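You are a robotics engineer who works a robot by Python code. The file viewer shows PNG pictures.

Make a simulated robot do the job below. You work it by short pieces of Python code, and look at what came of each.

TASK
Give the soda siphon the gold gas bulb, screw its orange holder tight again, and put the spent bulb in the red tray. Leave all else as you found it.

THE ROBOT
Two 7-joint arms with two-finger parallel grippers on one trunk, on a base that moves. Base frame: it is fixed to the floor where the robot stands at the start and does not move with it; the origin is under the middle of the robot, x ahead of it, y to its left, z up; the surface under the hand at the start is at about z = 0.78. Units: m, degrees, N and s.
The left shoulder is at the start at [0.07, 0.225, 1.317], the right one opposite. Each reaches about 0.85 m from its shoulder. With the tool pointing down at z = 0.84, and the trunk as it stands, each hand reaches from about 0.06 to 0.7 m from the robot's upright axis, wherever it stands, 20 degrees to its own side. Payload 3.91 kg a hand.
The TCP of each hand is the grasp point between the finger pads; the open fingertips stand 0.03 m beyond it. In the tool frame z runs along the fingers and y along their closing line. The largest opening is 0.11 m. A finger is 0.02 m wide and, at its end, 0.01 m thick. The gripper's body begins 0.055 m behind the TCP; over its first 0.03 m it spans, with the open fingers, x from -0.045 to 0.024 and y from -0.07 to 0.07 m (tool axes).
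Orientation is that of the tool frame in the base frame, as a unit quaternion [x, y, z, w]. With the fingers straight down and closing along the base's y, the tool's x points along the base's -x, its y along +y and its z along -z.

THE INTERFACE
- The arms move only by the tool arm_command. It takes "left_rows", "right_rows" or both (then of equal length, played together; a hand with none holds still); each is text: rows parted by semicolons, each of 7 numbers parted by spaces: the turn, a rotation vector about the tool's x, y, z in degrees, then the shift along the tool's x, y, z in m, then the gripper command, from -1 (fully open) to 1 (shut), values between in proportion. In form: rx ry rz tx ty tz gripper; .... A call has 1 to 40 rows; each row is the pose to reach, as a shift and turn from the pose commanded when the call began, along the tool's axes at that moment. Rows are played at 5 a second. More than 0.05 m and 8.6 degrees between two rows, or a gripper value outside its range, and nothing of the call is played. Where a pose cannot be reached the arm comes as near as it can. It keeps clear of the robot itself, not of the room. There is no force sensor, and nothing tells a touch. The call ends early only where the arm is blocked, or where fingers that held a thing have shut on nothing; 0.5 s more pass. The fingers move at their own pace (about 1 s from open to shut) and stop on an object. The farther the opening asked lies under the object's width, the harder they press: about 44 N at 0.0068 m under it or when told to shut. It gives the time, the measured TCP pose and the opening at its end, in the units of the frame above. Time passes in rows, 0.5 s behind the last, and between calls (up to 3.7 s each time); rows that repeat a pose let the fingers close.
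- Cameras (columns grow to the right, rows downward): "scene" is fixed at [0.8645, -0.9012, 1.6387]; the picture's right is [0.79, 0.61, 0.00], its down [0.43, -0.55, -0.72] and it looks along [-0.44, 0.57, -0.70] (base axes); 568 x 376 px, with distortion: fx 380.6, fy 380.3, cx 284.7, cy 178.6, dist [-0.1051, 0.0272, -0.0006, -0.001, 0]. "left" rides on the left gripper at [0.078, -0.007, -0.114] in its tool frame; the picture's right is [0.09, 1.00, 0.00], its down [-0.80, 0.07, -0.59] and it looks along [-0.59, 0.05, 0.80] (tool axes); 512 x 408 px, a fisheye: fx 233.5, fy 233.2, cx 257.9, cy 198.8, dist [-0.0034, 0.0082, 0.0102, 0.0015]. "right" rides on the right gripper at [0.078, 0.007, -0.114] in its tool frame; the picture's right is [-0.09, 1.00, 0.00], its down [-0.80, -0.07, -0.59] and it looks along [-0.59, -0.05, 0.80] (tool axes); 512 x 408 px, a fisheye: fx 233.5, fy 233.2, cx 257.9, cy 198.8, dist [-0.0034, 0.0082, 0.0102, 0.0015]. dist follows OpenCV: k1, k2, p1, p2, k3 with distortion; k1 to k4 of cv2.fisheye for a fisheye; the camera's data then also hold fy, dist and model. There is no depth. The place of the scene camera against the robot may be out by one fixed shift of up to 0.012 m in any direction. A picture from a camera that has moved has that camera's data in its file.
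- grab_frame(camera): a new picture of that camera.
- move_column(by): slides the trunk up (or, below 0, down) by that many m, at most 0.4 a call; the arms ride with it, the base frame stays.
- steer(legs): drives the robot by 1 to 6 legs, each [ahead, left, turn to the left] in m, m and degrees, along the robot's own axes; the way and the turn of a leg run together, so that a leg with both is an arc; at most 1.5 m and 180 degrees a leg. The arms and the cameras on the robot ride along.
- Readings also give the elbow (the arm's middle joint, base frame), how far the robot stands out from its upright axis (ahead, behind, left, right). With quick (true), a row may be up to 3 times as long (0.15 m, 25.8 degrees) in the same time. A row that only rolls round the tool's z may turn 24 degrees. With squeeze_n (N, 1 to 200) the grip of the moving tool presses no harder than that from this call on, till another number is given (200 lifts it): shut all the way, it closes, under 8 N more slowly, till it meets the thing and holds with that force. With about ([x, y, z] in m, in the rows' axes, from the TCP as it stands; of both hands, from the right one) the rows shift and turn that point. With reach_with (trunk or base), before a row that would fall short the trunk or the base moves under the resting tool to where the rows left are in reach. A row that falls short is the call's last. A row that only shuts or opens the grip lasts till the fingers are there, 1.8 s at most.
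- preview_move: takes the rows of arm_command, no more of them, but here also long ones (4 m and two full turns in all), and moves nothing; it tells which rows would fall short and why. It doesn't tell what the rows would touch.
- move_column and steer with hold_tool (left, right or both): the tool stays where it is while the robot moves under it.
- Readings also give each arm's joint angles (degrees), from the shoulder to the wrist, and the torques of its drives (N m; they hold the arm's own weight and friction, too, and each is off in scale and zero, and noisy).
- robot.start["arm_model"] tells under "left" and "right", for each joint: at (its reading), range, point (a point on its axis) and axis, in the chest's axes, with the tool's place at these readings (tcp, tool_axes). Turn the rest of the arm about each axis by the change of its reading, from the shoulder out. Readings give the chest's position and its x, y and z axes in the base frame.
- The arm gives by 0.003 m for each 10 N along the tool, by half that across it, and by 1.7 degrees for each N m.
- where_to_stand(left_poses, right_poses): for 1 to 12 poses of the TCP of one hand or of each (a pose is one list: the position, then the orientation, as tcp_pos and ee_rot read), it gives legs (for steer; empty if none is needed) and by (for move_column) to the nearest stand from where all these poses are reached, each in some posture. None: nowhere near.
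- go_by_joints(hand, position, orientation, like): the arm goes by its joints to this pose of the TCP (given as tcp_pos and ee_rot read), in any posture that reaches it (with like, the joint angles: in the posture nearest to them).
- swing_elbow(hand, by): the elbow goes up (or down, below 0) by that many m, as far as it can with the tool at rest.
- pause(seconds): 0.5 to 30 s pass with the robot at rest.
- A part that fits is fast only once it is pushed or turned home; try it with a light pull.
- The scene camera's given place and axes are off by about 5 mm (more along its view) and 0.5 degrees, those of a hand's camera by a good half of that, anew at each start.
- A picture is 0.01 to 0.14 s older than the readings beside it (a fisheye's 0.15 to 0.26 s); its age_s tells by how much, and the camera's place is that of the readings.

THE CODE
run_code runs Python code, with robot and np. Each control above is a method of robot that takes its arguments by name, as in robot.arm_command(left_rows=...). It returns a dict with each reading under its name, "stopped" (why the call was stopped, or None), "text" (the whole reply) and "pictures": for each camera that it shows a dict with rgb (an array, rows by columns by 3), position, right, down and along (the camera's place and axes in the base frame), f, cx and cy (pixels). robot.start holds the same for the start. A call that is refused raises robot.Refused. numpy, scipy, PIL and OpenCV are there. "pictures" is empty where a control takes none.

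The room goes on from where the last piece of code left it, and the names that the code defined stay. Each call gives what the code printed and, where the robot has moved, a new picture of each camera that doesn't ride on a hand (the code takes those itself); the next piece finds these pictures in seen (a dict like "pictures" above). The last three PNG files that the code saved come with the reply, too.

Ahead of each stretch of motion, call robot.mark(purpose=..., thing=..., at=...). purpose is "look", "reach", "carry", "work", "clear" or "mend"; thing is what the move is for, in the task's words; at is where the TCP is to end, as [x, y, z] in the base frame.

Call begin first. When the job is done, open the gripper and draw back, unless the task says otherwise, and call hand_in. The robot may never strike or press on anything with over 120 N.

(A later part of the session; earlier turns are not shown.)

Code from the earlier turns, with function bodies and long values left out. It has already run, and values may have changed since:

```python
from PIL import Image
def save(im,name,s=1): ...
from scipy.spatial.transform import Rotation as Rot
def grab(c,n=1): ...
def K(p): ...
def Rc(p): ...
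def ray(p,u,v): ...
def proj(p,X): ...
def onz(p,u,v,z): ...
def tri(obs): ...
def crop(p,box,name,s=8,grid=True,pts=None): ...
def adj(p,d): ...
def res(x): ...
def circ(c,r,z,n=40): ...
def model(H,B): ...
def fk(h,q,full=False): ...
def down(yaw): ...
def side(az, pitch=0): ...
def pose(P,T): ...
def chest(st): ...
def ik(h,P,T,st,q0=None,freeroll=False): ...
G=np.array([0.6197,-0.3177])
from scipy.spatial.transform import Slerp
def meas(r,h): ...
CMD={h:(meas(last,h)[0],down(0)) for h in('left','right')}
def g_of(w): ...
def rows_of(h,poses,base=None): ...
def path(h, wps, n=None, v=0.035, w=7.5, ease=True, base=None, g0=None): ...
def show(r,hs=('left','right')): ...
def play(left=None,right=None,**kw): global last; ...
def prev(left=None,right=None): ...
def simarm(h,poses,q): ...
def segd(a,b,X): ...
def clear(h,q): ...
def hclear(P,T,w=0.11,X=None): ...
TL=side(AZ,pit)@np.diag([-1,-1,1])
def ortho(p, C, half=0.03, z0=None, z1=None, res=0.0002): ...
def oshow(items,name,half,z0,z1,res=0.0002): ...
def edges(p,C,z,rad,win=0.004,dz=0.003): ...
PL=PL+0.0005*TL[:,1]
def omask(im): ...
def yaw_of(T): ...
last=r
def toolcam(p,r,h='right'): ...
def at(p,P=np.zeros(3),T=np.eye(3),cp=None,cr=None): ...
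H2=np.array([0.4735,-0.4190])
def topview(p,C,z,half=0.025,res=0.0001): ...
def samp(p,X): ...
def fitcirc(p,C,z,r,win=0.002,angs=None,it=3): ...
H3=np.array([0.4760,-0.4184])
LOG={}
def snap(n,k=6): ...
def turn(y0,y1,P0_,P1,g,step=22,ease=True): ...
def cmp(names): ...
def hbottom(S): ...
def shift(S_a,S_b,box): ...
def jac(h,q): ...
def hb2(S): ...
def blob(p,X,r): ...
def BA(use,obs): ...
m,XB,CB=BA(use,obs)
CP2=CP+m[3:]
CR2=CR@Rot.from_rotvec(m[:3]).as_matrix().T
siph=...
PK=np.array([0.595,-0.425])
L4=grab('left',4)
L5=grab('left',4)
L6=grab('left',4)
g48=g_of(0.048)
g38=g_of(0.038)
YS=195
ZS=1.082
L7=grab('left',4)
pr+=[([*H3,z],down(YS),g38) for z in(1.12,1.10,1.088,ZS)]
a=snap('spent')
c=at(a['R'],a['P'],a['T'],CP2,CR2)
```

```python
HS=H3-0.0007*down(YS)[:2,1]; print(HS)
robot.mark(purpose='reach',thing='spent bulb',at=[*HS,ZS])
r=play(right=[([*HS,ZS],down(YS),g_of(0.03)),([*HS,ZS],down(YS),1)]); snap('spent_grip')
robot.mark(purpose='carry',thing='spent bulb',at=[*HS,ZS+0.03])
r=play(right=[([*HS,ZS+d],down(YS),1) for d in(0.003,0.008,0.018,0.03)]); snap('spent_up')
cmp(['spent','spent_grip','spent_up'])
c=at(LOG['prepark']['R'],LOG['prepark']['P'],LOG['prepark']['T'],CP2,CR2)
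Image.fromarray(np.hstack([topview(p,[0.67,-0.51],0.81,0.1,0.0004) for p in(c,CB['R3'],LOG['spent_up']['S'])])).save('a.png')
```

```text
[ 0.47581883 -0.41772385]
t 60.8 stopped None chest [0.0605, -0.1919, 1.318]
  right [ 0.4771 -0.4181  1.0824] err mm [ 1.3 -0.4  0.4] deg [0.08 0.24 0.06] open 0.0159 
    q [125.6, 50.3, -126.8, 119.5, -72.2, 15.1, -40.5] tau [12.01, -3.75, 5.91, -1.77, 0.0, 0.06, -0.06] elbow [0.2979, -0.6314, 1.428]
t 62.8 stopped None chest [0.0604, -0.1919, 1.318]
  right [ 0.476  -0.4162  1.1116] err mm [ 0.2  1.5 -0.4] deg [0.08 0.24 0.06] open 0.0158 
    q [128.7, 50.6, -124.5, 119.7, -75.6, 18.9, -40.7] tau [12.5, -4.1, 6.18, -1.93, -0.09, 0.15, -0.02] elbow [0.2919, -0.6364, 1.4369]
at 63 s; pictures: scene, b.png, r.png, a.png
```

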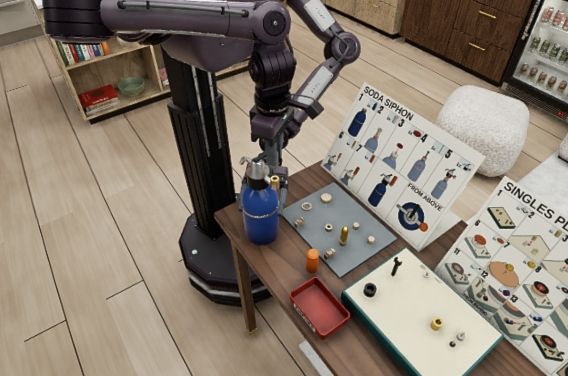

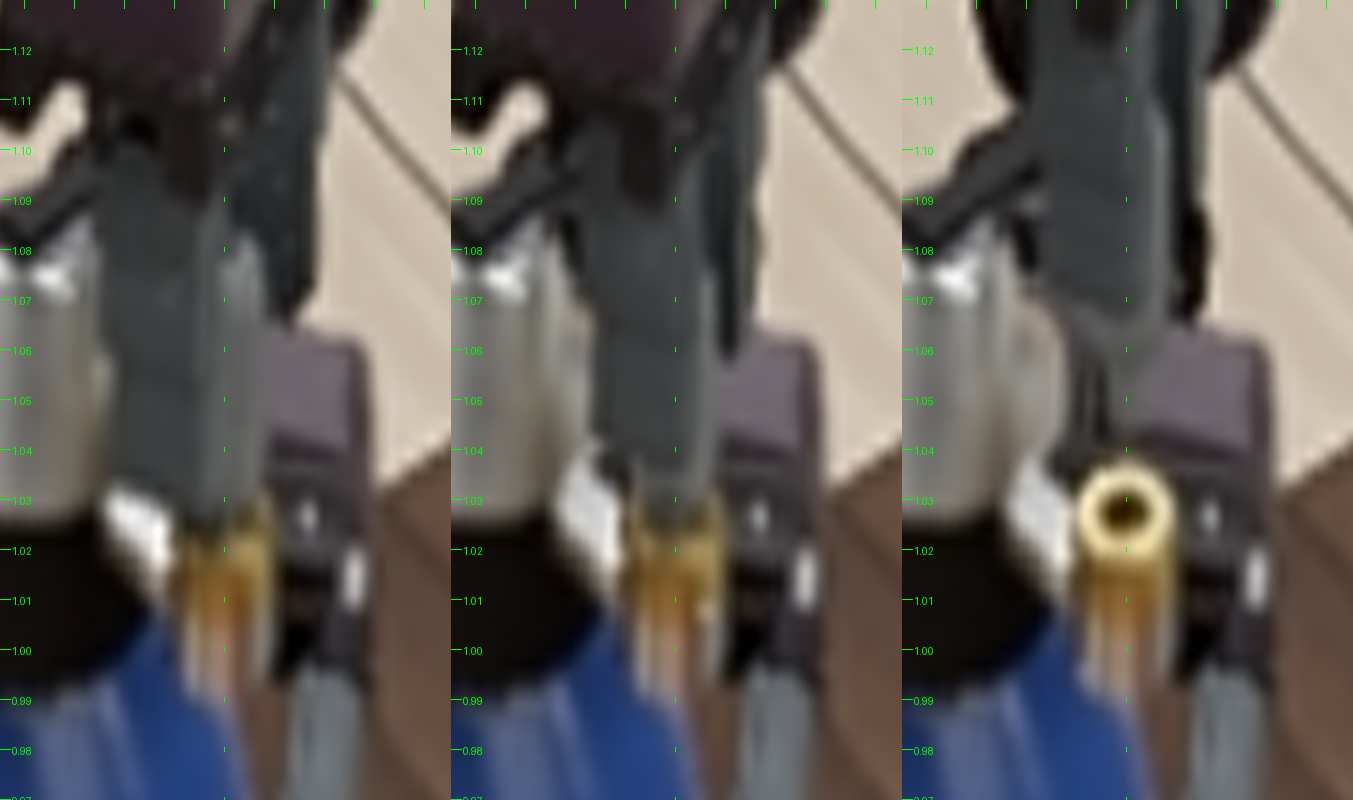

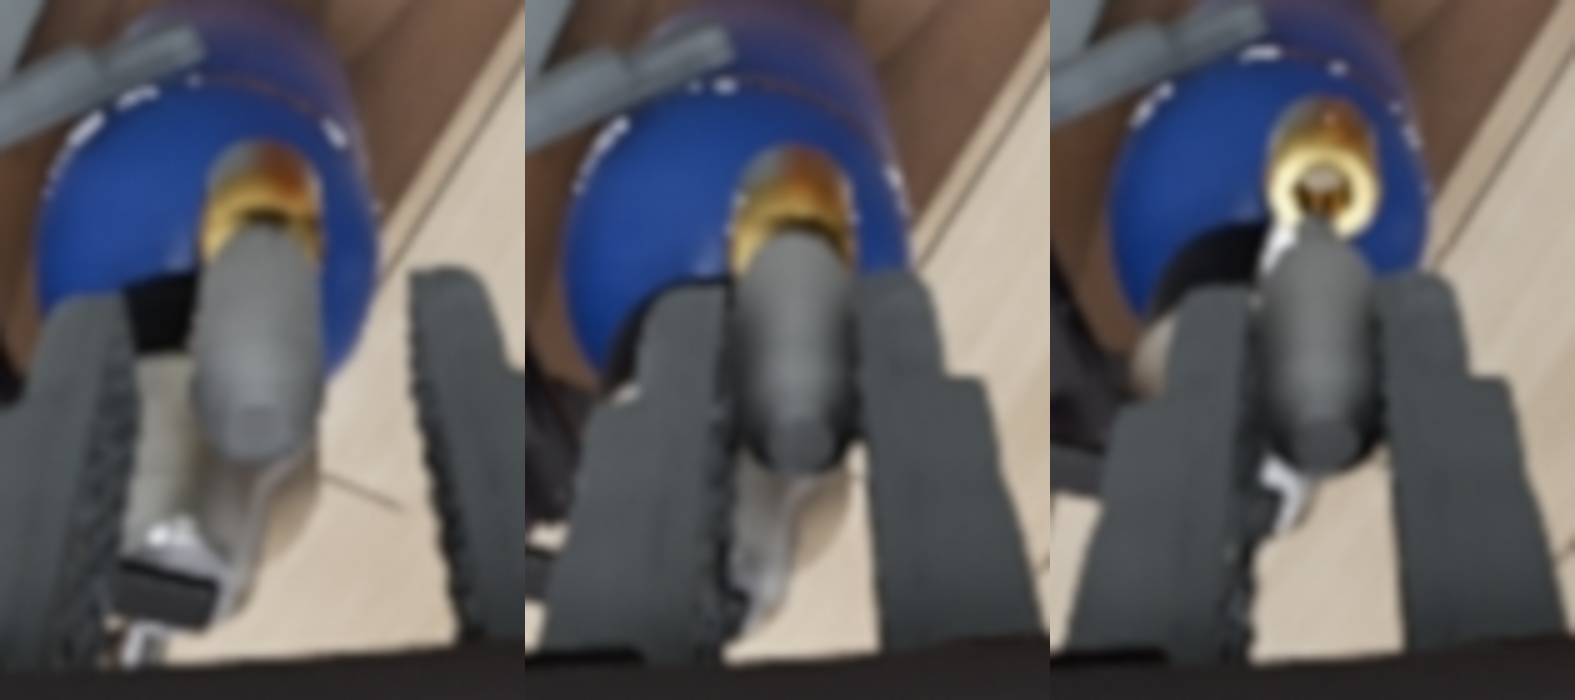

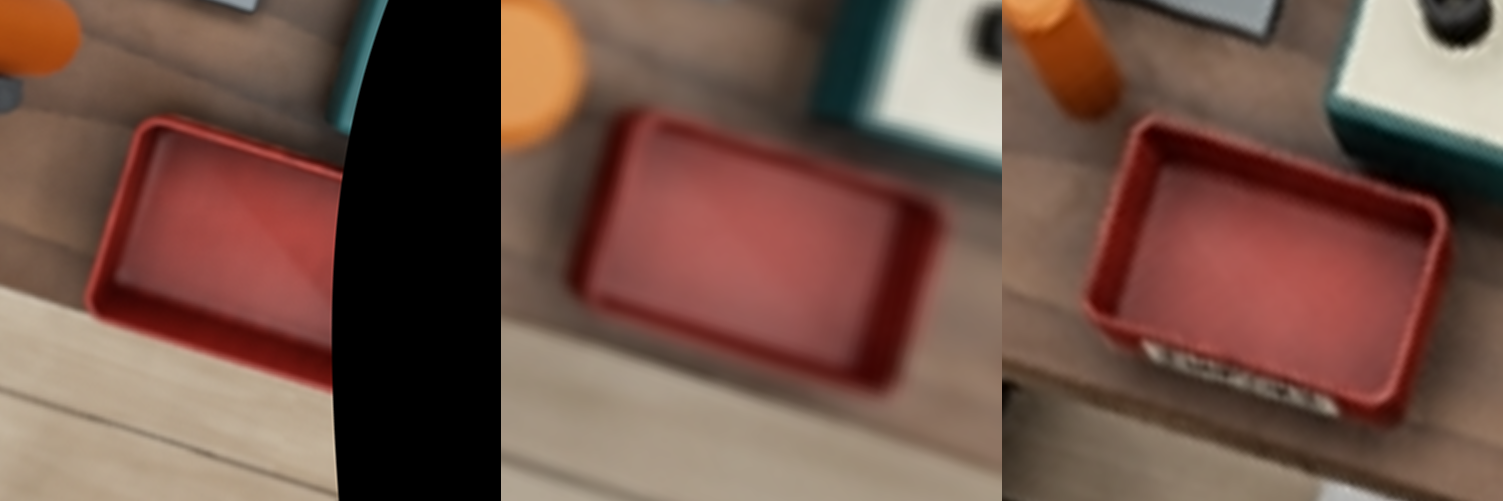

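```python
TC=np.array([0.6765,-0.513]); ta=np.array([np.cos(np.radians(-16.7)),np.sin(np.radians(-16.7))]); tb=np.array([-ta[1],ta[0]])
def tp(a,b,z): return np.r_[TC+a*ta+b*tb,z]
rim=np.vstack([np.linspace(tp(sa*h1,sb*h2,0.812),tp(sa2*h1,sb2*h2,0.812),60) for h1,h2 in((.065,.0425),(.062,.0395)) for sa,sb,sa2,sb2 in[(-1,-1,1,-1),(1,-1,1,1),(1,1,-1,1),(-1,1,-1,-1)]])
hold=np.vstack([circ(PK,0.015,z,16) for z in np.arange(0.781,0.852,0.01)])
player=np.vstack([np.linspace([0.703,-0.458,0.83],np.r_[np.array([0.703,-0.458])+0.2*d,0.83],60) for d in(ta,tb)])
lf=np.vstack([np.linspace(PL+TL@[0,y,-0.1],PL+TL@[0,y,0.03],12) for y in(-0.066,0.066)])
def boxd(X,lo,hi): return np.linalg.norm(np.maximum(np.maximum(lo-X,X-hi),0),axis=1).min()
def hand_d(P,T,w,X):
    Y=(X-P)@T
    bx=[([-.01,w/2,-.055],[.01,w/2+.016,.03]),([-.01,-w/2-.016,-.055],[.01,-w/2,.03]),([-.026,-.07,-.11],[.026,.07,-.055]),([-.045,-.03,-.11],[0,.03,-.055]),([0,-.025,-.15],[.105,.03,-.1])]
    d=[boxd(Y,np.array(a),np.array(b)) for a,b in bx]+[segd(np.array([0,0,-.13]),np.array([0,0,-.25]),Y)-0.05]
    return round(float(min(d)),3)
def lay(az,tilt,a,b):
    T=side(az,90-tilt); N=tp(a,b,0.784+0.004); return N-0.065*T[:,2],T
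for az,tilt,a_,b_ in[(15,58,.035,.02),(10,58,.035,.018),(8,58,.04,.015),(10,55,.035,.018),(5,58,.04,.012),(10,62,.04,.02)]:
    P,T=lay(az,tilt,a_,b_); print(az,tilt,P.round(3),[hand_d(P,T,0.028,X) for X in(rim,hold,player,siph,lf)])
PT,TT=lay(10,58,.038,.018)
sl=Slerp([0,1],Rot.from_matrix([CMD['right'][1],TT]))
pr=path('right',[([0.54,-0.44,1.105],sl(0.05).as_matrix(),1),([0.635,-0.495,1.0],sl(0.5).as_matrix(),1),(PT+[0,0,0.05],TT,1),(PT+[0,0,0.02],TT,1)])
print(len(pr),[(hand_d(P,T,0.018,siph),hand_d(P,T,0.018,hold)) for P,T,g in pr]); prev(right=pr+[(PT,TT,1)])
o=simarm('right',pr+[(PT,TT,1)],last['right_joint angles'])
for q,pts in o[::2]+o[-1:]: print(q.round(),clear('right',q))
```

```text
15 58 [ 0.663 -0.518  0.822] [0.003, 0.023, 0.033, 0.068, 0.102]
10 58 [ 0.661 -0.515  0.822] [0.004, 0.016, 0.032, 0.048, 0.093]
8 58 [ 0.665 -0.518  0.822] [0.003, 0.017, 0.032, 0.044, 0.096]
10 55 [ 0.663 -0.515  0.825] [0.006, 0.016, 0.03, 0.052, 0.094]
5 58 [ 0.663 -0.518  0.822] [0.002, 0.013, 0.033, 0.034, 0.09]
10 62 [ 0.664 -0.515  0.819] [0.001, 0.016, 0.031, 0.046, 0.088]
13 [(0.001, 0.242), (0.022, 0.232), (0.048, 0.223), (0.062, 0.205), (0.061, 0.182), (0.065, 0.156), (0.062, 0.133), (0.066, 0.114), (0.065, 0.1), (0.065, 0.09), (0.068, 0.053), (0.06, 0.023), (0.054, 0.018)]
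every row is in reach
[ 127.   49. -125.  115.  -74.   19.  -43.] ([np.float64(0.35), np.float64(0.035)], [0.492, -0.423, 1.111], [0.3, -0.63, 1.44], [0.47, -0.41, 1.37])
[ 125.   47. -127.  105.  -70.   16.  -51.] ([np.float64(0.347), np.float64(0.05)], [0.549, -0.444, 1.102], [0.31, -0.63, 1.43], [0.51, -0.44, 1.36])
[ 119.   52. -130.  102.  -58.    5.  -56.] ([np.float64(0.335), np.float64(0.054)], [0.596, -0.47, 1.064], [0.3, -0.64, 1.4], [0.52, -0.48, 1.32])
[ 111.   56. -133.   99.  -40.   -5.  -62.] ([np.float64(0.316), np.float64(0.06)], [0.631, -0.492, 1.009], [0.3, -0.66, 1.37], [0.52, -0.52, 1.25])
[  99.   58. -135.   96.  -15.  -15.  -70.] ([np.float64(0.294), np.float64(0.065)], [0.651, -0.507, 0.953], [0.29, -0.67, 1.33], [0.49, -0.55, 1.16])
[  82.   54. -137.   85.   16.  -19.  -77.] ([np.float64(0.272), np.float64(0.069)], [0.663, -0.516, 0.89], [0.31, -0.65, 1.28], [0.46, -0.58, 1.05])
[  71.   47. -137.   74.   27.  -19.  -75.] ([np.float64(0.26), np.float64(0.06)], [0.664, -0.516, 0.842], [0.32, -0.63, 1.24], [0.45, -0.58, 0.99])
[  68.   44. -136.   69.   28.  -18.  -74.] ([np.float64(0.257), np.float64(0.059)], [0.664, -0.516, 0.822], [0.33, -0.62, 1.22], [0.45, -0.58, 0.97])
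at 63 s; pictures: scene
```

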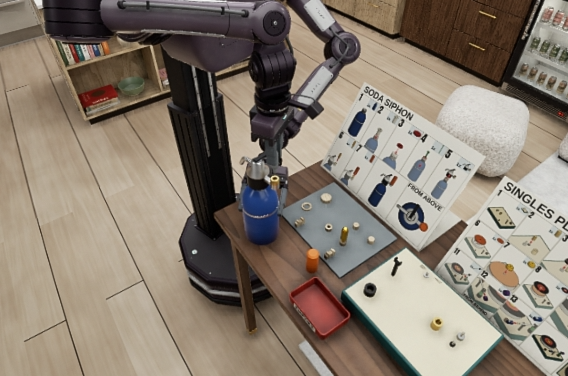

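```python
for tilt in(50,54,58):
    best=[]
    for az in range(0,21,3):
        for a_ in np.arange(0.01,0.046,0.005):
            for b_ in np.arange(0.005,0.029,0.0045):
                P,T=lay(az,tilt,a_,b_); d=[hand_d(P,T,0.028,X) for X in(rim,hold,siph)]
                best.append((min(d[0],d[1]*0.6,d[2]*0.3),az,round(a_,3),round(b_,4),d))
    best.sort(reverse=True); print(tilt,best[:3])
```

```text
50 [(0.008, 15, np.float64(0.045), np.float64(0.0185), [0.008, 0.029, 0.088]), (0.008, 15, np.float64(0.04), np.float64(0.0185), [0.008, 0.027, 0.084]), (0.008, 15, np.float64(0.035), np.float64(0.0185), [0.008, 0.024, 0.08])]
54 [(0.006, 18, np.float64(0.045), np.float64(0.023), [0.006, 0.031, 0.089]), (0.006, 18, np.float64(0.04), np.float64(0.023), [0.006, 0.028, 0.085]), (0.006, 18, np.float64(0.035), np.float64(0.023), [0.006, 0.026, 0.082])]
58 [(0.005, 15, np.float64(0.035), np.float64(0.023), [0.005, 0.02, 0.065]), (0.005, 15, np.float64(0.03), np.float64(0.023), [0.005, 0.018, 0.063]), (0.005, 15, np.float64(0.025), np.float64(0.023), [0.005, 0.017, 0.06])]
at 63 s; pictures: none, as the robot has not moved
```

```python
PT,TT=lay(15,55,.035,.021)
sl=Slerp([0,1],Rot.from_matrix([CMD['right'][1],TT]))
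pr=path('right',[([0.54,-0.44,1.108],sl(0.05).as_matrix(),1),([0.635,-0.495,1.0],sl(0.5).as_matrix(),1),(PT+[0,0,0.055],TT,1),(PT+[0,0,0.014],TT,1)])
robot.mark(purpose='carry',thing='spent bulb',at=PT.tolist())
r=play(right=pr); a=snap('pretray'); L8=grab('left',4)
save(a['R']['rgb'],'r.png',2); crop(a['S'],(240,220,370,350),'c.png',7)
oshow([(L8,TC)],'b.png',0.09,0.76,0.90,0.0002)
```

```text
t 66.5 stopped None chest [0.0606, -0.1923, 1.3181]
  right [ 0.663  -0.5181  0.8381] err mm [-1.6 -1.4 -1.2] deg [ 0.13 -0.13  0.21] open 0.0158 
    q [64.2, 52.9, -121.2, 74.0, 19.1, -9.2, -86.7] tau [13.71, 4.63, 5.15, 0.38, 1.64, 0.09, -0.03] elbow [0.2952, -0.6411, 1.2215]
at 67 s; pictures: scene, r.png, c.png, b.png
```

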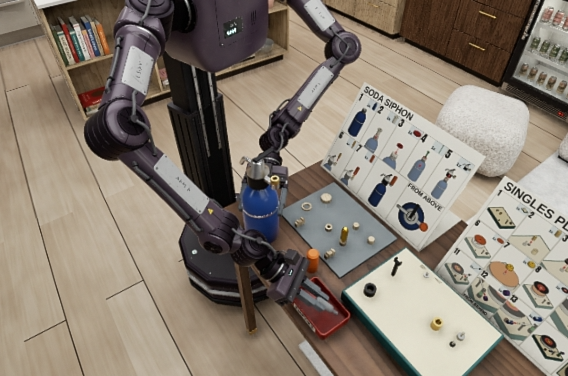

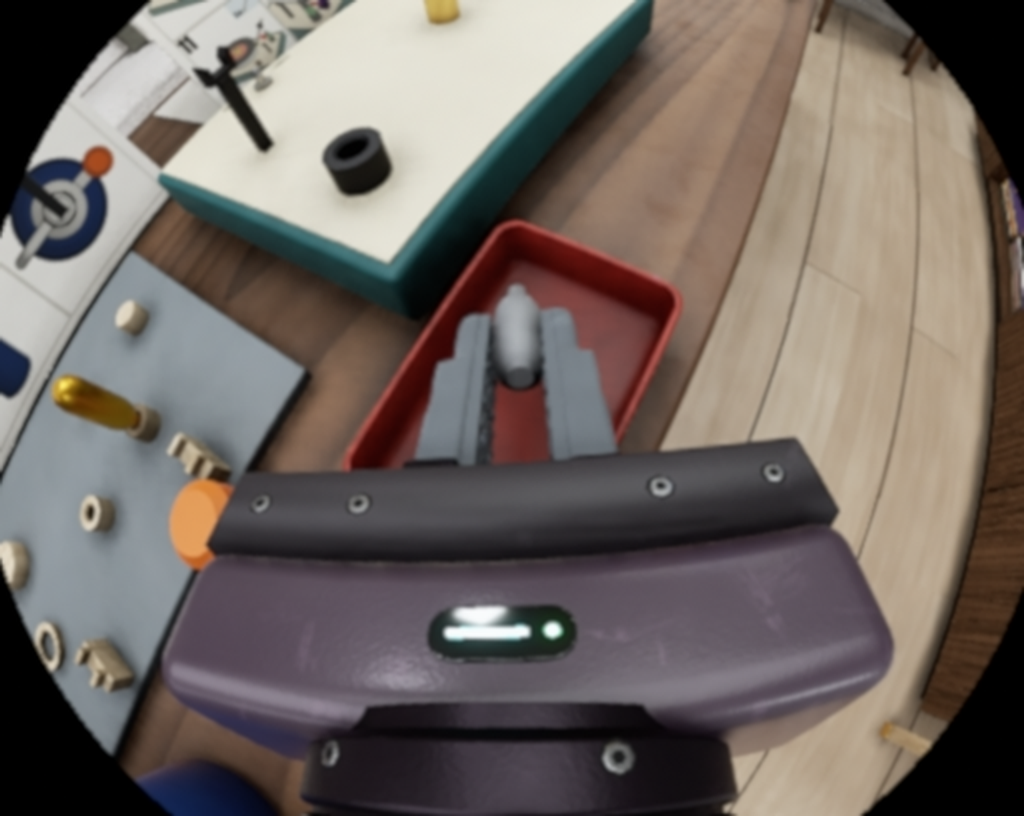

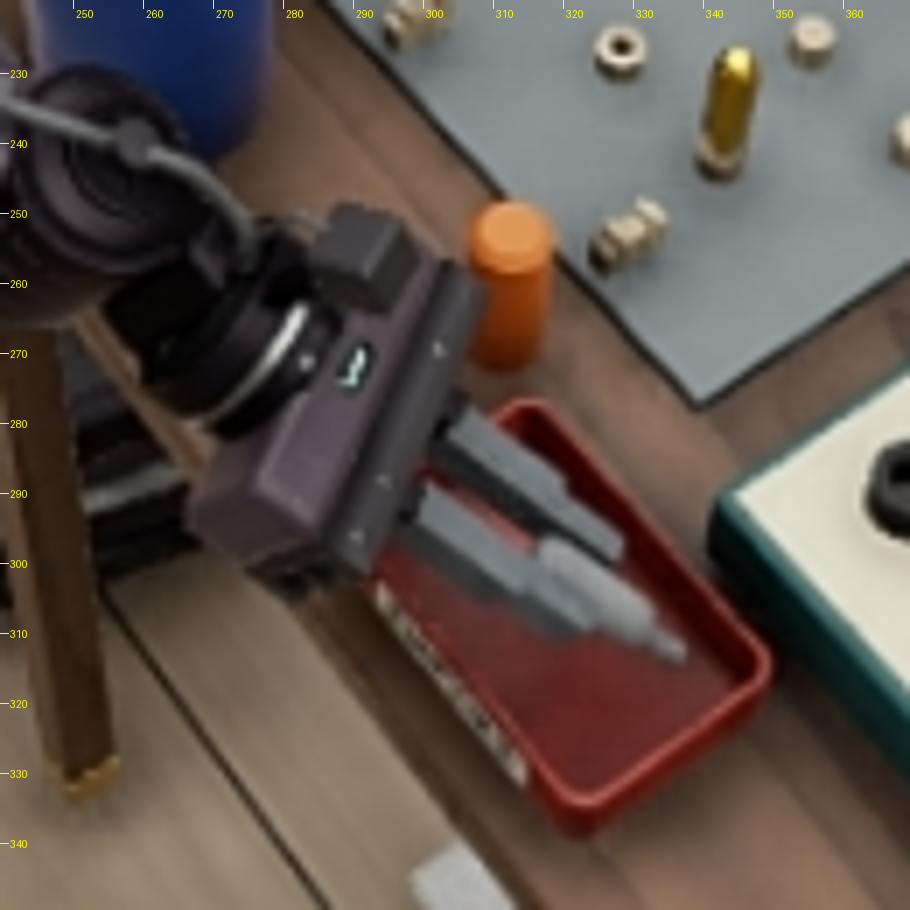

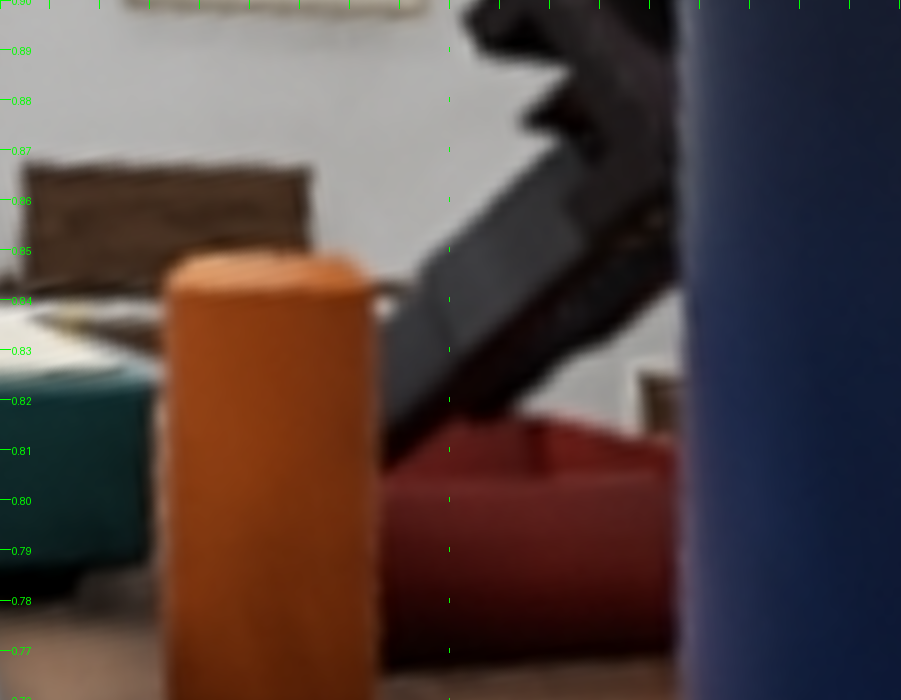

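```python
robot.mark(purpose='carry',thing='spent bulb',at=PT.tolist())
g27=g_of(0.027)
r=play(right=[(PT+[0,0,0.005],TT,1),(PT,TT,1)])
robot.mark(purpose='clear',thing='spent bulb',at=(PT+[0,0,0.05]).tolist())
r=play(right=[(PT,TT,g27),(PT+[0,0,0.015],TT,g27),(PT+[0.003,0,0.05],TT,g_of(0.032))]); a=snap('posttray'); L9=grab('left',6)
crop(a['S'],(240,220,370,350),'c.png',6); save(a['R']['rgb'],'r.png',1.5)
G1=G+[0.002,0.0025]
cs=[at(LOG[n]['R'],LOG[n]['P'],LOG[n]['T'],CP2,CR2) for n in('prepark','park','pretray')]+[CB['grip4'],CB['lift0'],L9]
oshow([(c,G1) for c in cs],'b.png',0.02,0.775,0.875,0.00016)
for c in cs: print([np.round(edges(c,G1,z,0.009,0.004)[:2],4).tolist() for z in(0.82,0.835)],edges(c,G1,0.83,0.009)[2].round(2))
```

```text
t 67.2 stopped None chest [0.0608, -0.1924, 1.3181]
  right [ 0.6648 -0.5181  0.8262] err mm [ 0.2 -1.4  0.9] deg [ 0.14 -0.18  0.22] open 0.0158 
    q [62.1, 50.9, -120.9, 70.7, 20.4, -8.5, -86.1] tau [12.94, 4.28, 4.66, 0.01, 1.58, -0.07, -0.11] elbow [0.3022, -0.6345, 1.2156]
t 68.8 stopped None chest [0.0607, -0.1925, 1.3175]
  right [ 0.6657 -0.517   0.876 ] err mm [-1.9 -0.3  0.7] deg [-0.14  0.35  0.11] open 0.0324 
    q [70.6, 57.5, -122.3, 81.2, 14.5, -10.6, -87.3] tau [12.77, 2.76, 5.74, 0.24, 1.75, 0.1, -0.07] elbow [0.2914, -0.6612, 1.2471]
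[[-0.001, 0.0174], [-0.001, 0.0174]] [0.93 0.37 0.  ]
[[-0.0015, 0.0174], [-0.0016, 0.017]] [0.93 0.37 0.  ]
[[-0.0009, 0.0172], [-0.0009, 0.0172]] [ 1.   -0.01  0.  ]
[[-0.0, 0.016], [-0.0004, 0.0167]] [ 0.35 -0.94  0.  ]
[[0.0005, 0.0153], [0.0007, 0.0162]] [ 0.87 -0.49  0.  ]
[[0.0005, 0.0185], [0.0005, 0.0174]] [-0.12 -0.99  0.  ]
at 69 s; pictures: scene, c.png, r.png, b.png
```

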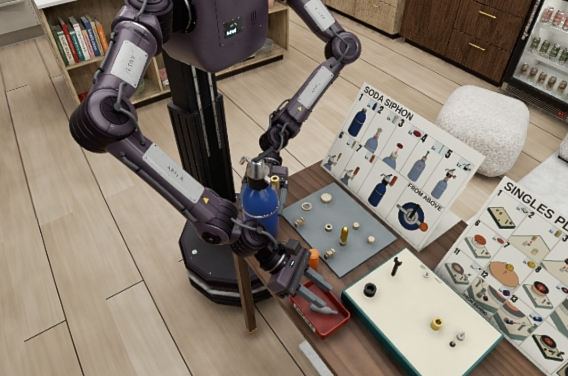

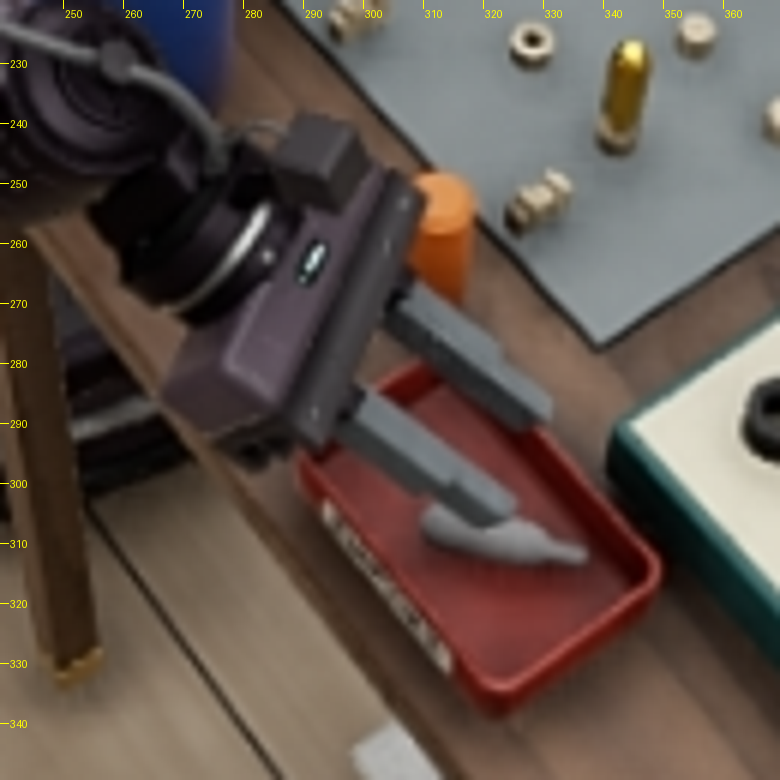

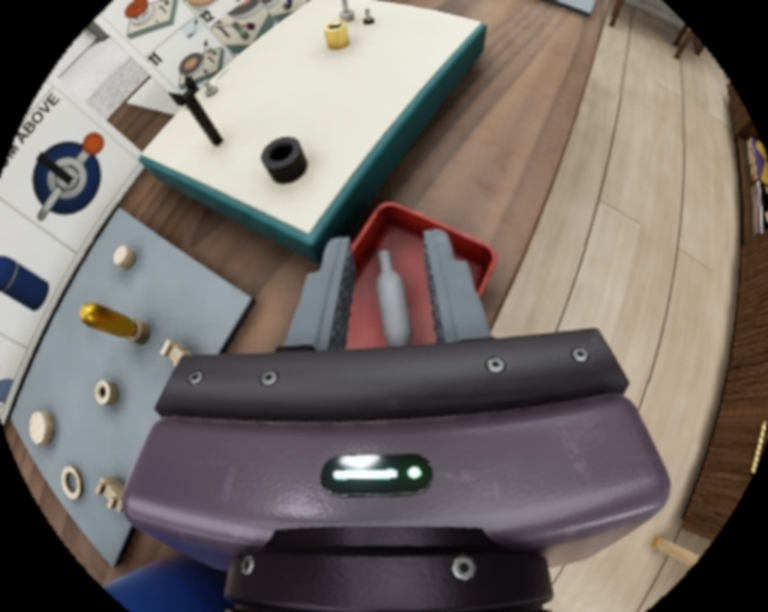

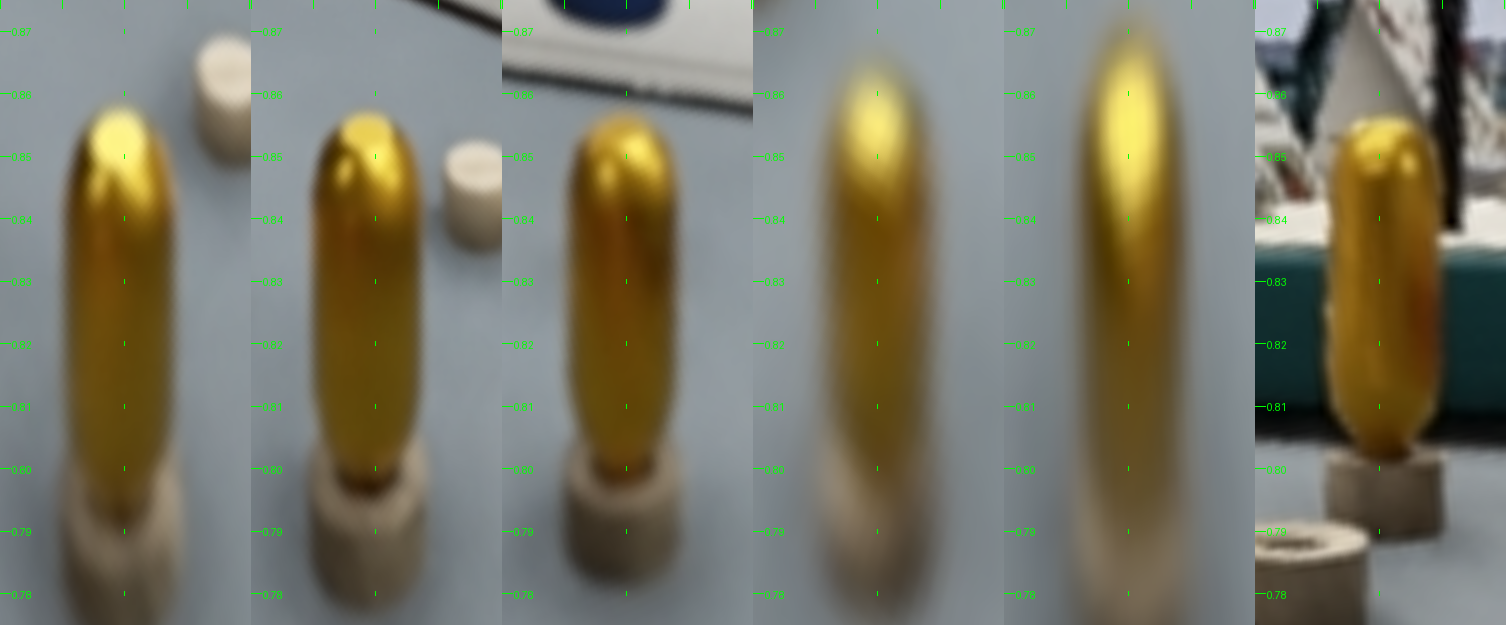

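```python
G2=np.array([0.6208,-0.3157]); ZB=0.855
c=at(LOG['spent_grip']['R'],cp=CP2,cr=CR2); o,d=ray(c,259.7,187.6); print('spent top in tool',(o+d*(0-o[0])/d[0]).round(4))
sl=Slerp([0,1],Rot.from_matrix([TT,down(YS)]))
pr=path('right',[([0.665,-0.47,0.94],sl(0.6).as_matrix(),g38),([0.635,-0.36,0.945],down(YS),g38),([*G2,0.915],down(YS),g38)],ease=False)
pr+=[([*G2,z],down(YS),g38) for z in(0.895,0.875,0.861,ZB)]
print(len(pr),[(hand_d(P,T,0.038,siph),hand_d(P,T,0.038,hold)) for P,T,g in pr]); prev(right=pr)
o=simarm('right',pr,last['right_joint angles'])
for q,pts in o[::2]+o[-1:]: print(q.round(),clear('right',q))
```

```text
spent top in tool [0.     0.0016 0.0027]
14 [(0.081, 0.065), (0.075, 0.079), (0.073, 0.078), (0.077, 0.077), (0.085, 0.075), (0.087, 0.072), (0.092, 0.073), (0.104, 0.071), (0.111, 0.072), (0.115, 0.071), (0.115, 0.064), (0.116, 0.062), (0.117, 0.062), (0.117, 0.062)]
every row is in reach
[  77.   58. -121.   84.    1.  -11.  -84.] ([np.float64(0.272), np.float64(0.083)], [0.668, -0.514, 0.895], [0.29, -0.66, 1.27], [0.48, -0.58, 1.07])
[  86.   55. -119.   86.  -25.   -9.  -76.] ([np.float64(0.269), np.float64(0.075)], [0.667, -0.495, 0.927], [0.31, -0.65, 1.3], [0.53, -0.54, 1.15])
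[  91.   45. -117.   80.  -45.   -2.  -68.] ([np.float64(0.252), np.float64(0.085)], [0.665, -0.466, 0.941], [0.35, -0.62, 1.31], [0.58, -0.49, 1.19])
[  92.   31. -116.   73.  -59.    5.  -61.] ([np.float64(0.208), np.float64(0.095)], [0.648, -0.403, 0.944], [0.39, -0.56, 1.32], [0.61, -0.41, 1.21])
[  90.   19. -115.   65.  -67.   10.  -57.] ([np.float64(0.16), np.float64(0.112)], [0.629, -0.341, 0.938], [0.41, -0.5, 1.31], [0.62, -0.33, 1.2])
[  85.   15. -116.   61.  -63.    8.  -55.] ([np.float64(0.12), np.float64(0.088)], [0.621, -0.316, 0.895], [0.42, -0.48, 1.28], [0.61, -0.31, 1.16])
[  81.   12. -118.   56.  -60.    9.  -57.] ([np.float64(0.103), np.float64(0.064)], [0.621, -0.316, 0.861], [0.42, -0.47, 1.26], [0.61, -0.31, 1.13])
[  80.   12. -118.   55.  -60.    9.  -57.] ([np.float64(0.1), np.float64(0.059)], [0.621, -0.316, 0.855], [0.42, -0.46, 1.26], [0.61, -0.31, 1.12])
at 69 s; pictures: scene
```

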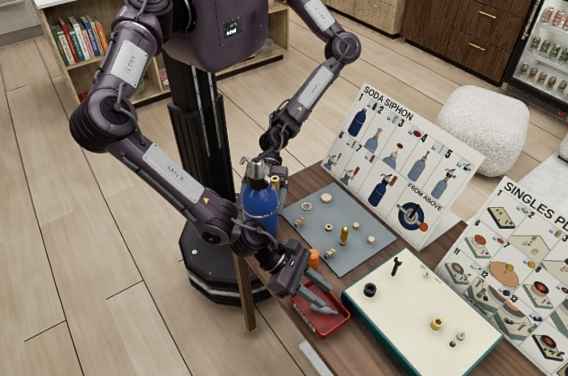

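```python
robot.mark(purpose='reach',thing='gold gas bulb',at=[*G2,ZB])
r=play(right=pr); a=snap('gold'); L10=grab('left',6)
c=at(a['R'],a['P'],a['T'],CP2,CR2)
crop(c,(190,90,330,250),'r.png',6,pts=proj(c,np.vstack([circ(G2,0.004,0.8555),circ(G2,0.009,0.8445),circ(G2,0.0095,0.802)])))
oshow([(L10,G2),(a['S'],G2)],'b.png',0.045,0.775,0.89,0.00015)
```

```text
t 72.1 stopped None chest [0.0612, -0.1912, 1.3166]
  right [ 0.6216 -0.3144  0.8556] err mm [0.8 1.3 0.6] deg [ 0.11  0.01 -0.07] open 0.0376 
    q [80.6, 13.6, -116.8, 57.4, -60.4, 7.0, -56.9] tau [18.62, 0.04, 4.87, -0.66, -0.03, -0.02, -0.01] elbow [0.4184, -0.4705, 1.2627]
at 72 s; pictures: scene, r.png, b.png
```

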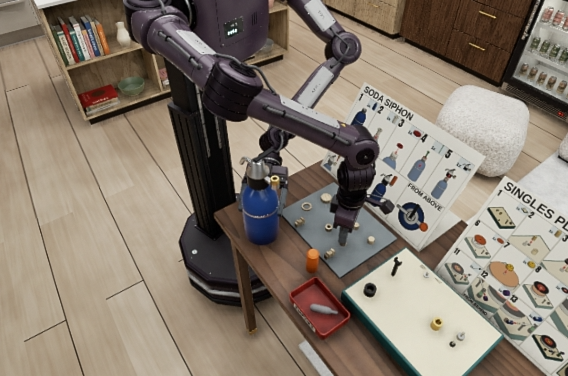

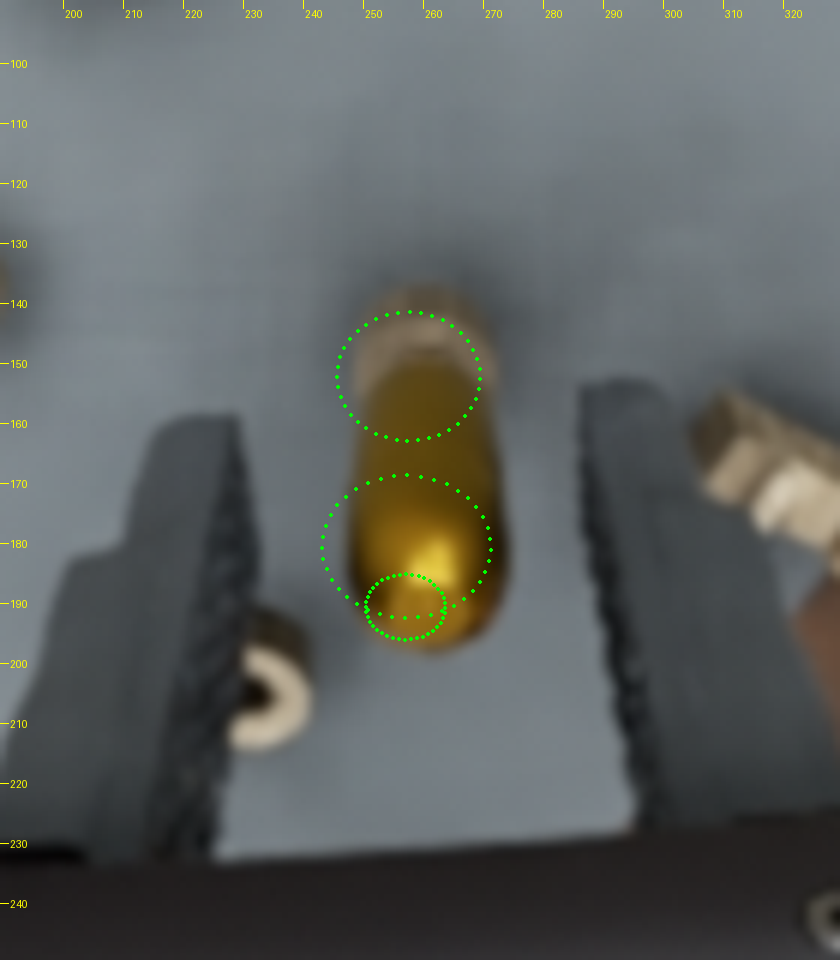

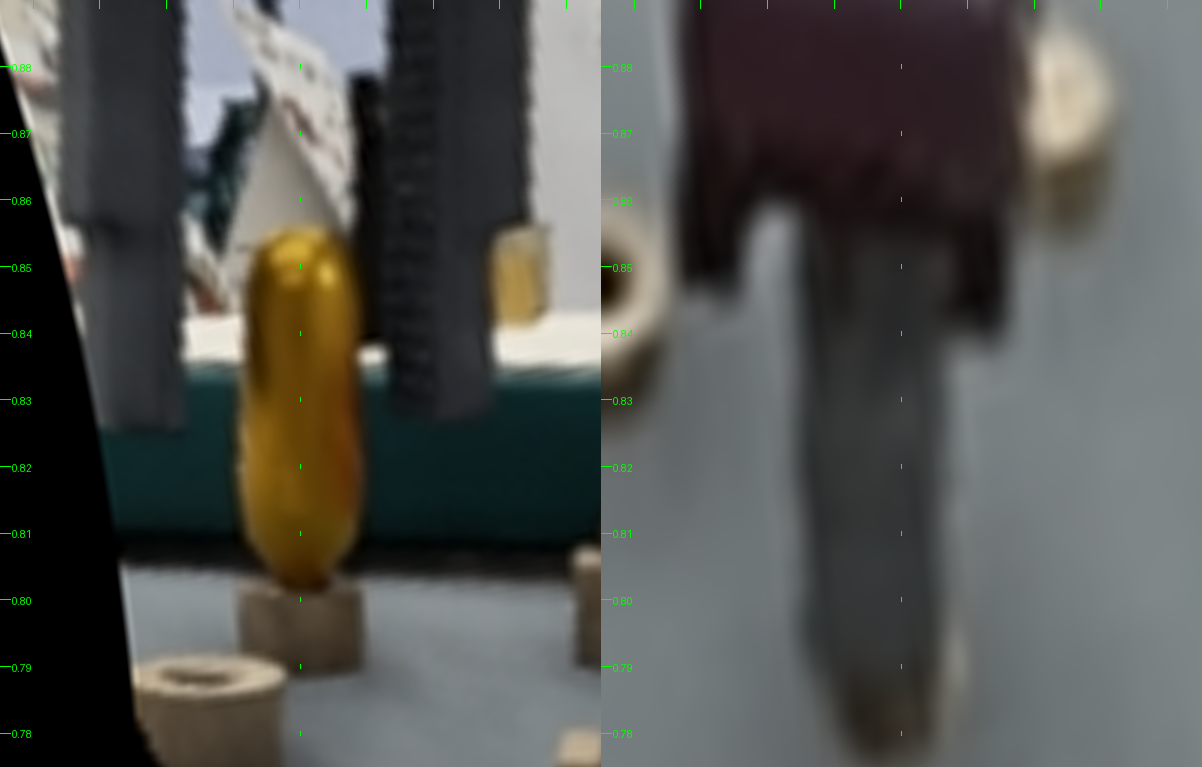

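```python
G3=G2+(down(YS)@np.array([-0.0012,0.0015,0]))[:2]; print(G3)
robot.mark(purpose='reach',thing='gold gas bulb',at=[*G3,ZB])
r=play(right=[([*G3,ZB],down(YS),g_of(0.03)),([*G3,ZB],down(YS),1)]); snap('gold_grip'); L11=grab('left',4)
robot.mark(purpose='carry',thing='gold gas bulb',at=[*H3,ZS])
r=play(right=[([*G3,ZB+d],down(YS),1) for d in(0.005,0.015,0.035)]); a=snap('gold_up'); L12=grab('left',6)
cmp(['spent_up','gold_grip','gold_up'])
oshow([(L11,G2),(L12,G2),(a['S'],G2)],'b.png',0.035,0.775,0.91,0.00016)
```

```text
[ 0.62002912 -0.31745947]
t 73.5 stopped None chest [0.0613, -0.1912, 1.3166]
  right [ 0.6198 -0.3152  0.8557] err mm [-0.2  2.3  0.7] deg [ 0.13 -0.1  -0.07] open 0.0158 
    q [80.7, 14.2, -116.7, 58.2, -60.2, 6.6, -56.8] tau [17.98, -0.2, 4.75, -0.44, -0.22, 0.21, -0.02] elbow [0.4152, -0.4728, 1.2627]
t 74.5 stopped None chest [0.0611, -0.1913, 1.3166]
  right [ 0.6194 -0.3174  0.8913] err mm [-0.6  0.1  1.3] deg [ 0.11  0.01 -0.18] open 0.0158 
    q [84.5, 16.7, -114.9, 63.4, -63.7, 6.6, -55.3] tau [17.8, -0.61, 5.02, -1.0, -0.08, 0.16, -0.11] elbow [0.4196, -0.4814, 1.2794]
at 74 s; pictures: scene, r.png, b.png
```

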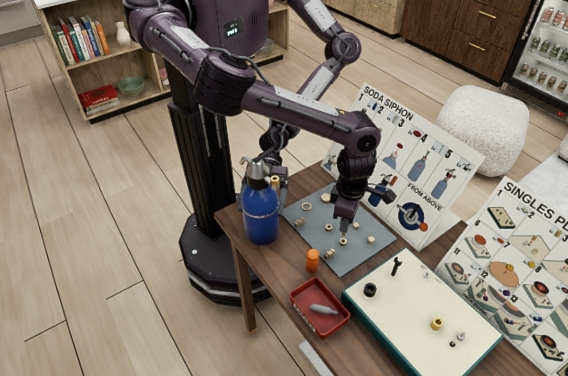

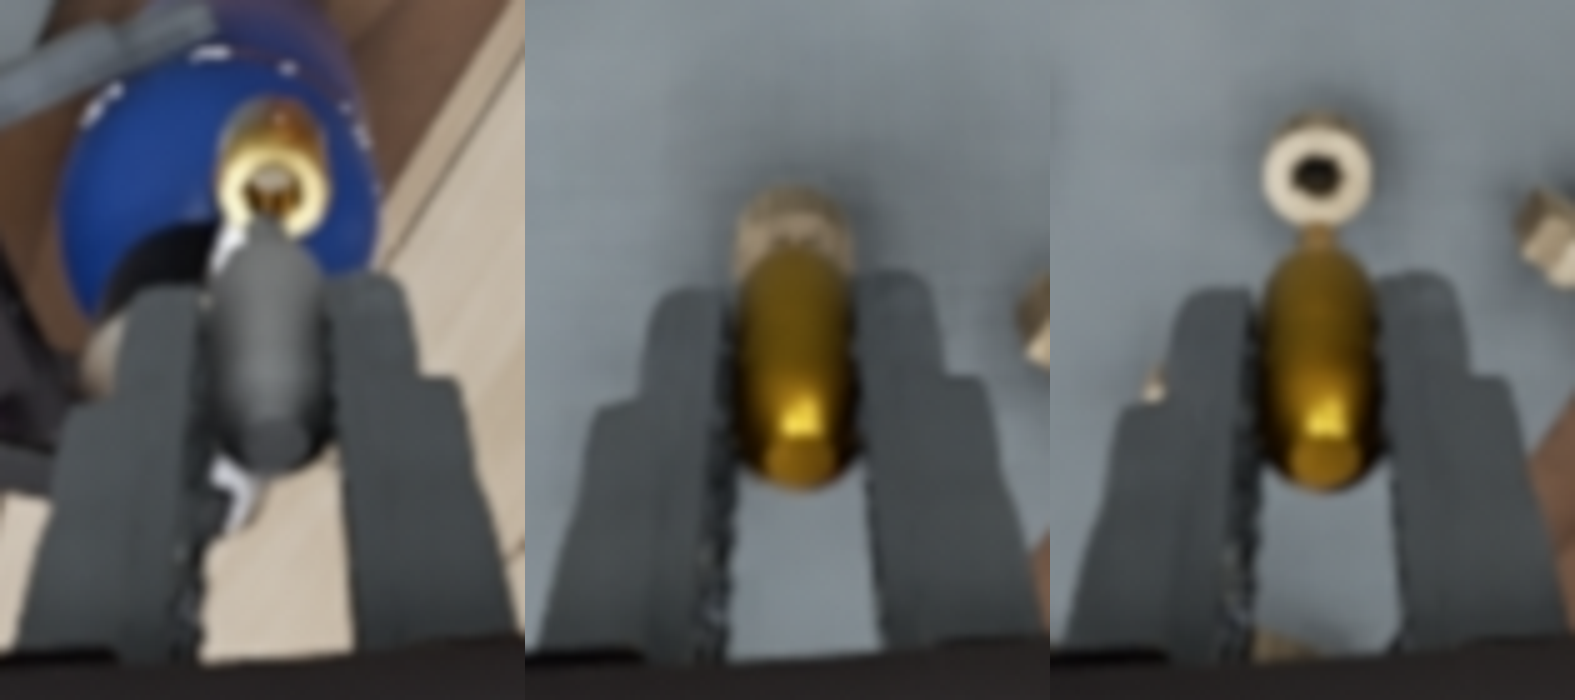

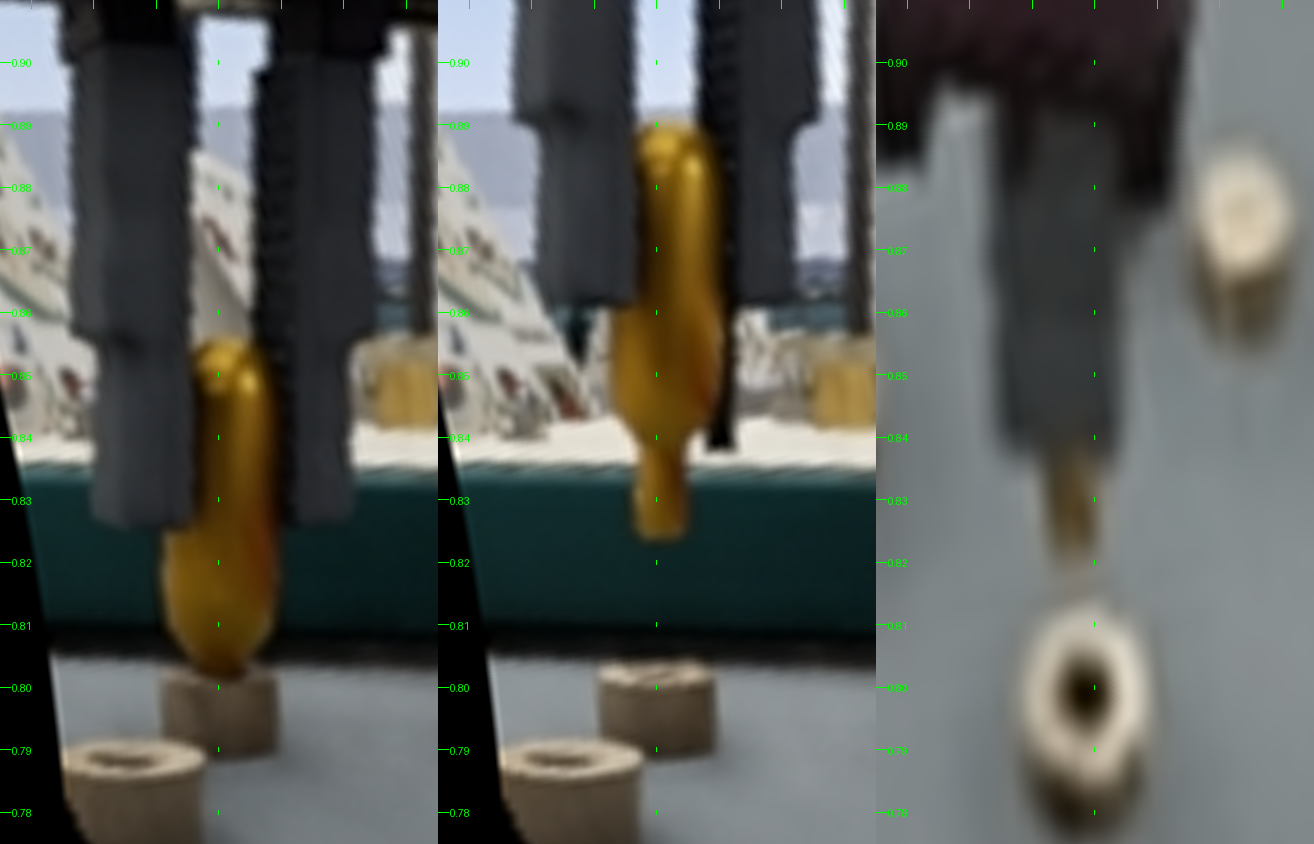

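```python
HS2=np.array([0.4759,-0.4181])
pr=path('right',[([0.59,-0.34,1.04],down(YS),1),([0.53,-0.382,1.115],down(YS),1),([0.487,-0.411,1.126],down(YS),1),([*HS2,1.116],down(YS),1)],ease=False)
pr+=[([*HS2,z],down(YS),1) for z in(1.106,1.10)]
print([hand_d(P,T,0.018,siph) for P,T,g in pr])
robot.mark(purpose='carry',thing='gold gas bulb',at=[*HS2,1.078])
r=play(right=pr); a=snap('hover',10)
cmp(['spent_grip','spent_up','hover'])
ims=[np.array(Image.fromarray(LOG[n]['R']['rgb']).crop((238,115,280,165)).resize((504,600),Image.BICUBIC)) for n in('spent_up','hover','gold_up')]
Image.fromarray(np.hstack(ims)).save('a.png')
```

```text
[0.111, 0.105, 0.096, 0.085, 0.076, 0.074, 0.064, 0.038, 0.016, 0.006, 0.0, 0.0]
t 77.9 stopped None chest [0.0605, -0.192, 1.3162]
  right [ 0.4766 -0.4186  1.1006] err mm [ 0.7 -0.5  0.6] deg [ 0.1   0.13 -0.07] open 0.0158 
    q [128.9, 50.0, -127.5, 119.8, -72.8, 17.7, -40.4] tau [11.74, -4.09, 5.96, -2.33, 0.04, 0.09, -0.04] elbow [0.2961, -0.6347, 1.4354]
at 78 s; pictures: scene, b.png, r.png, a.png
```

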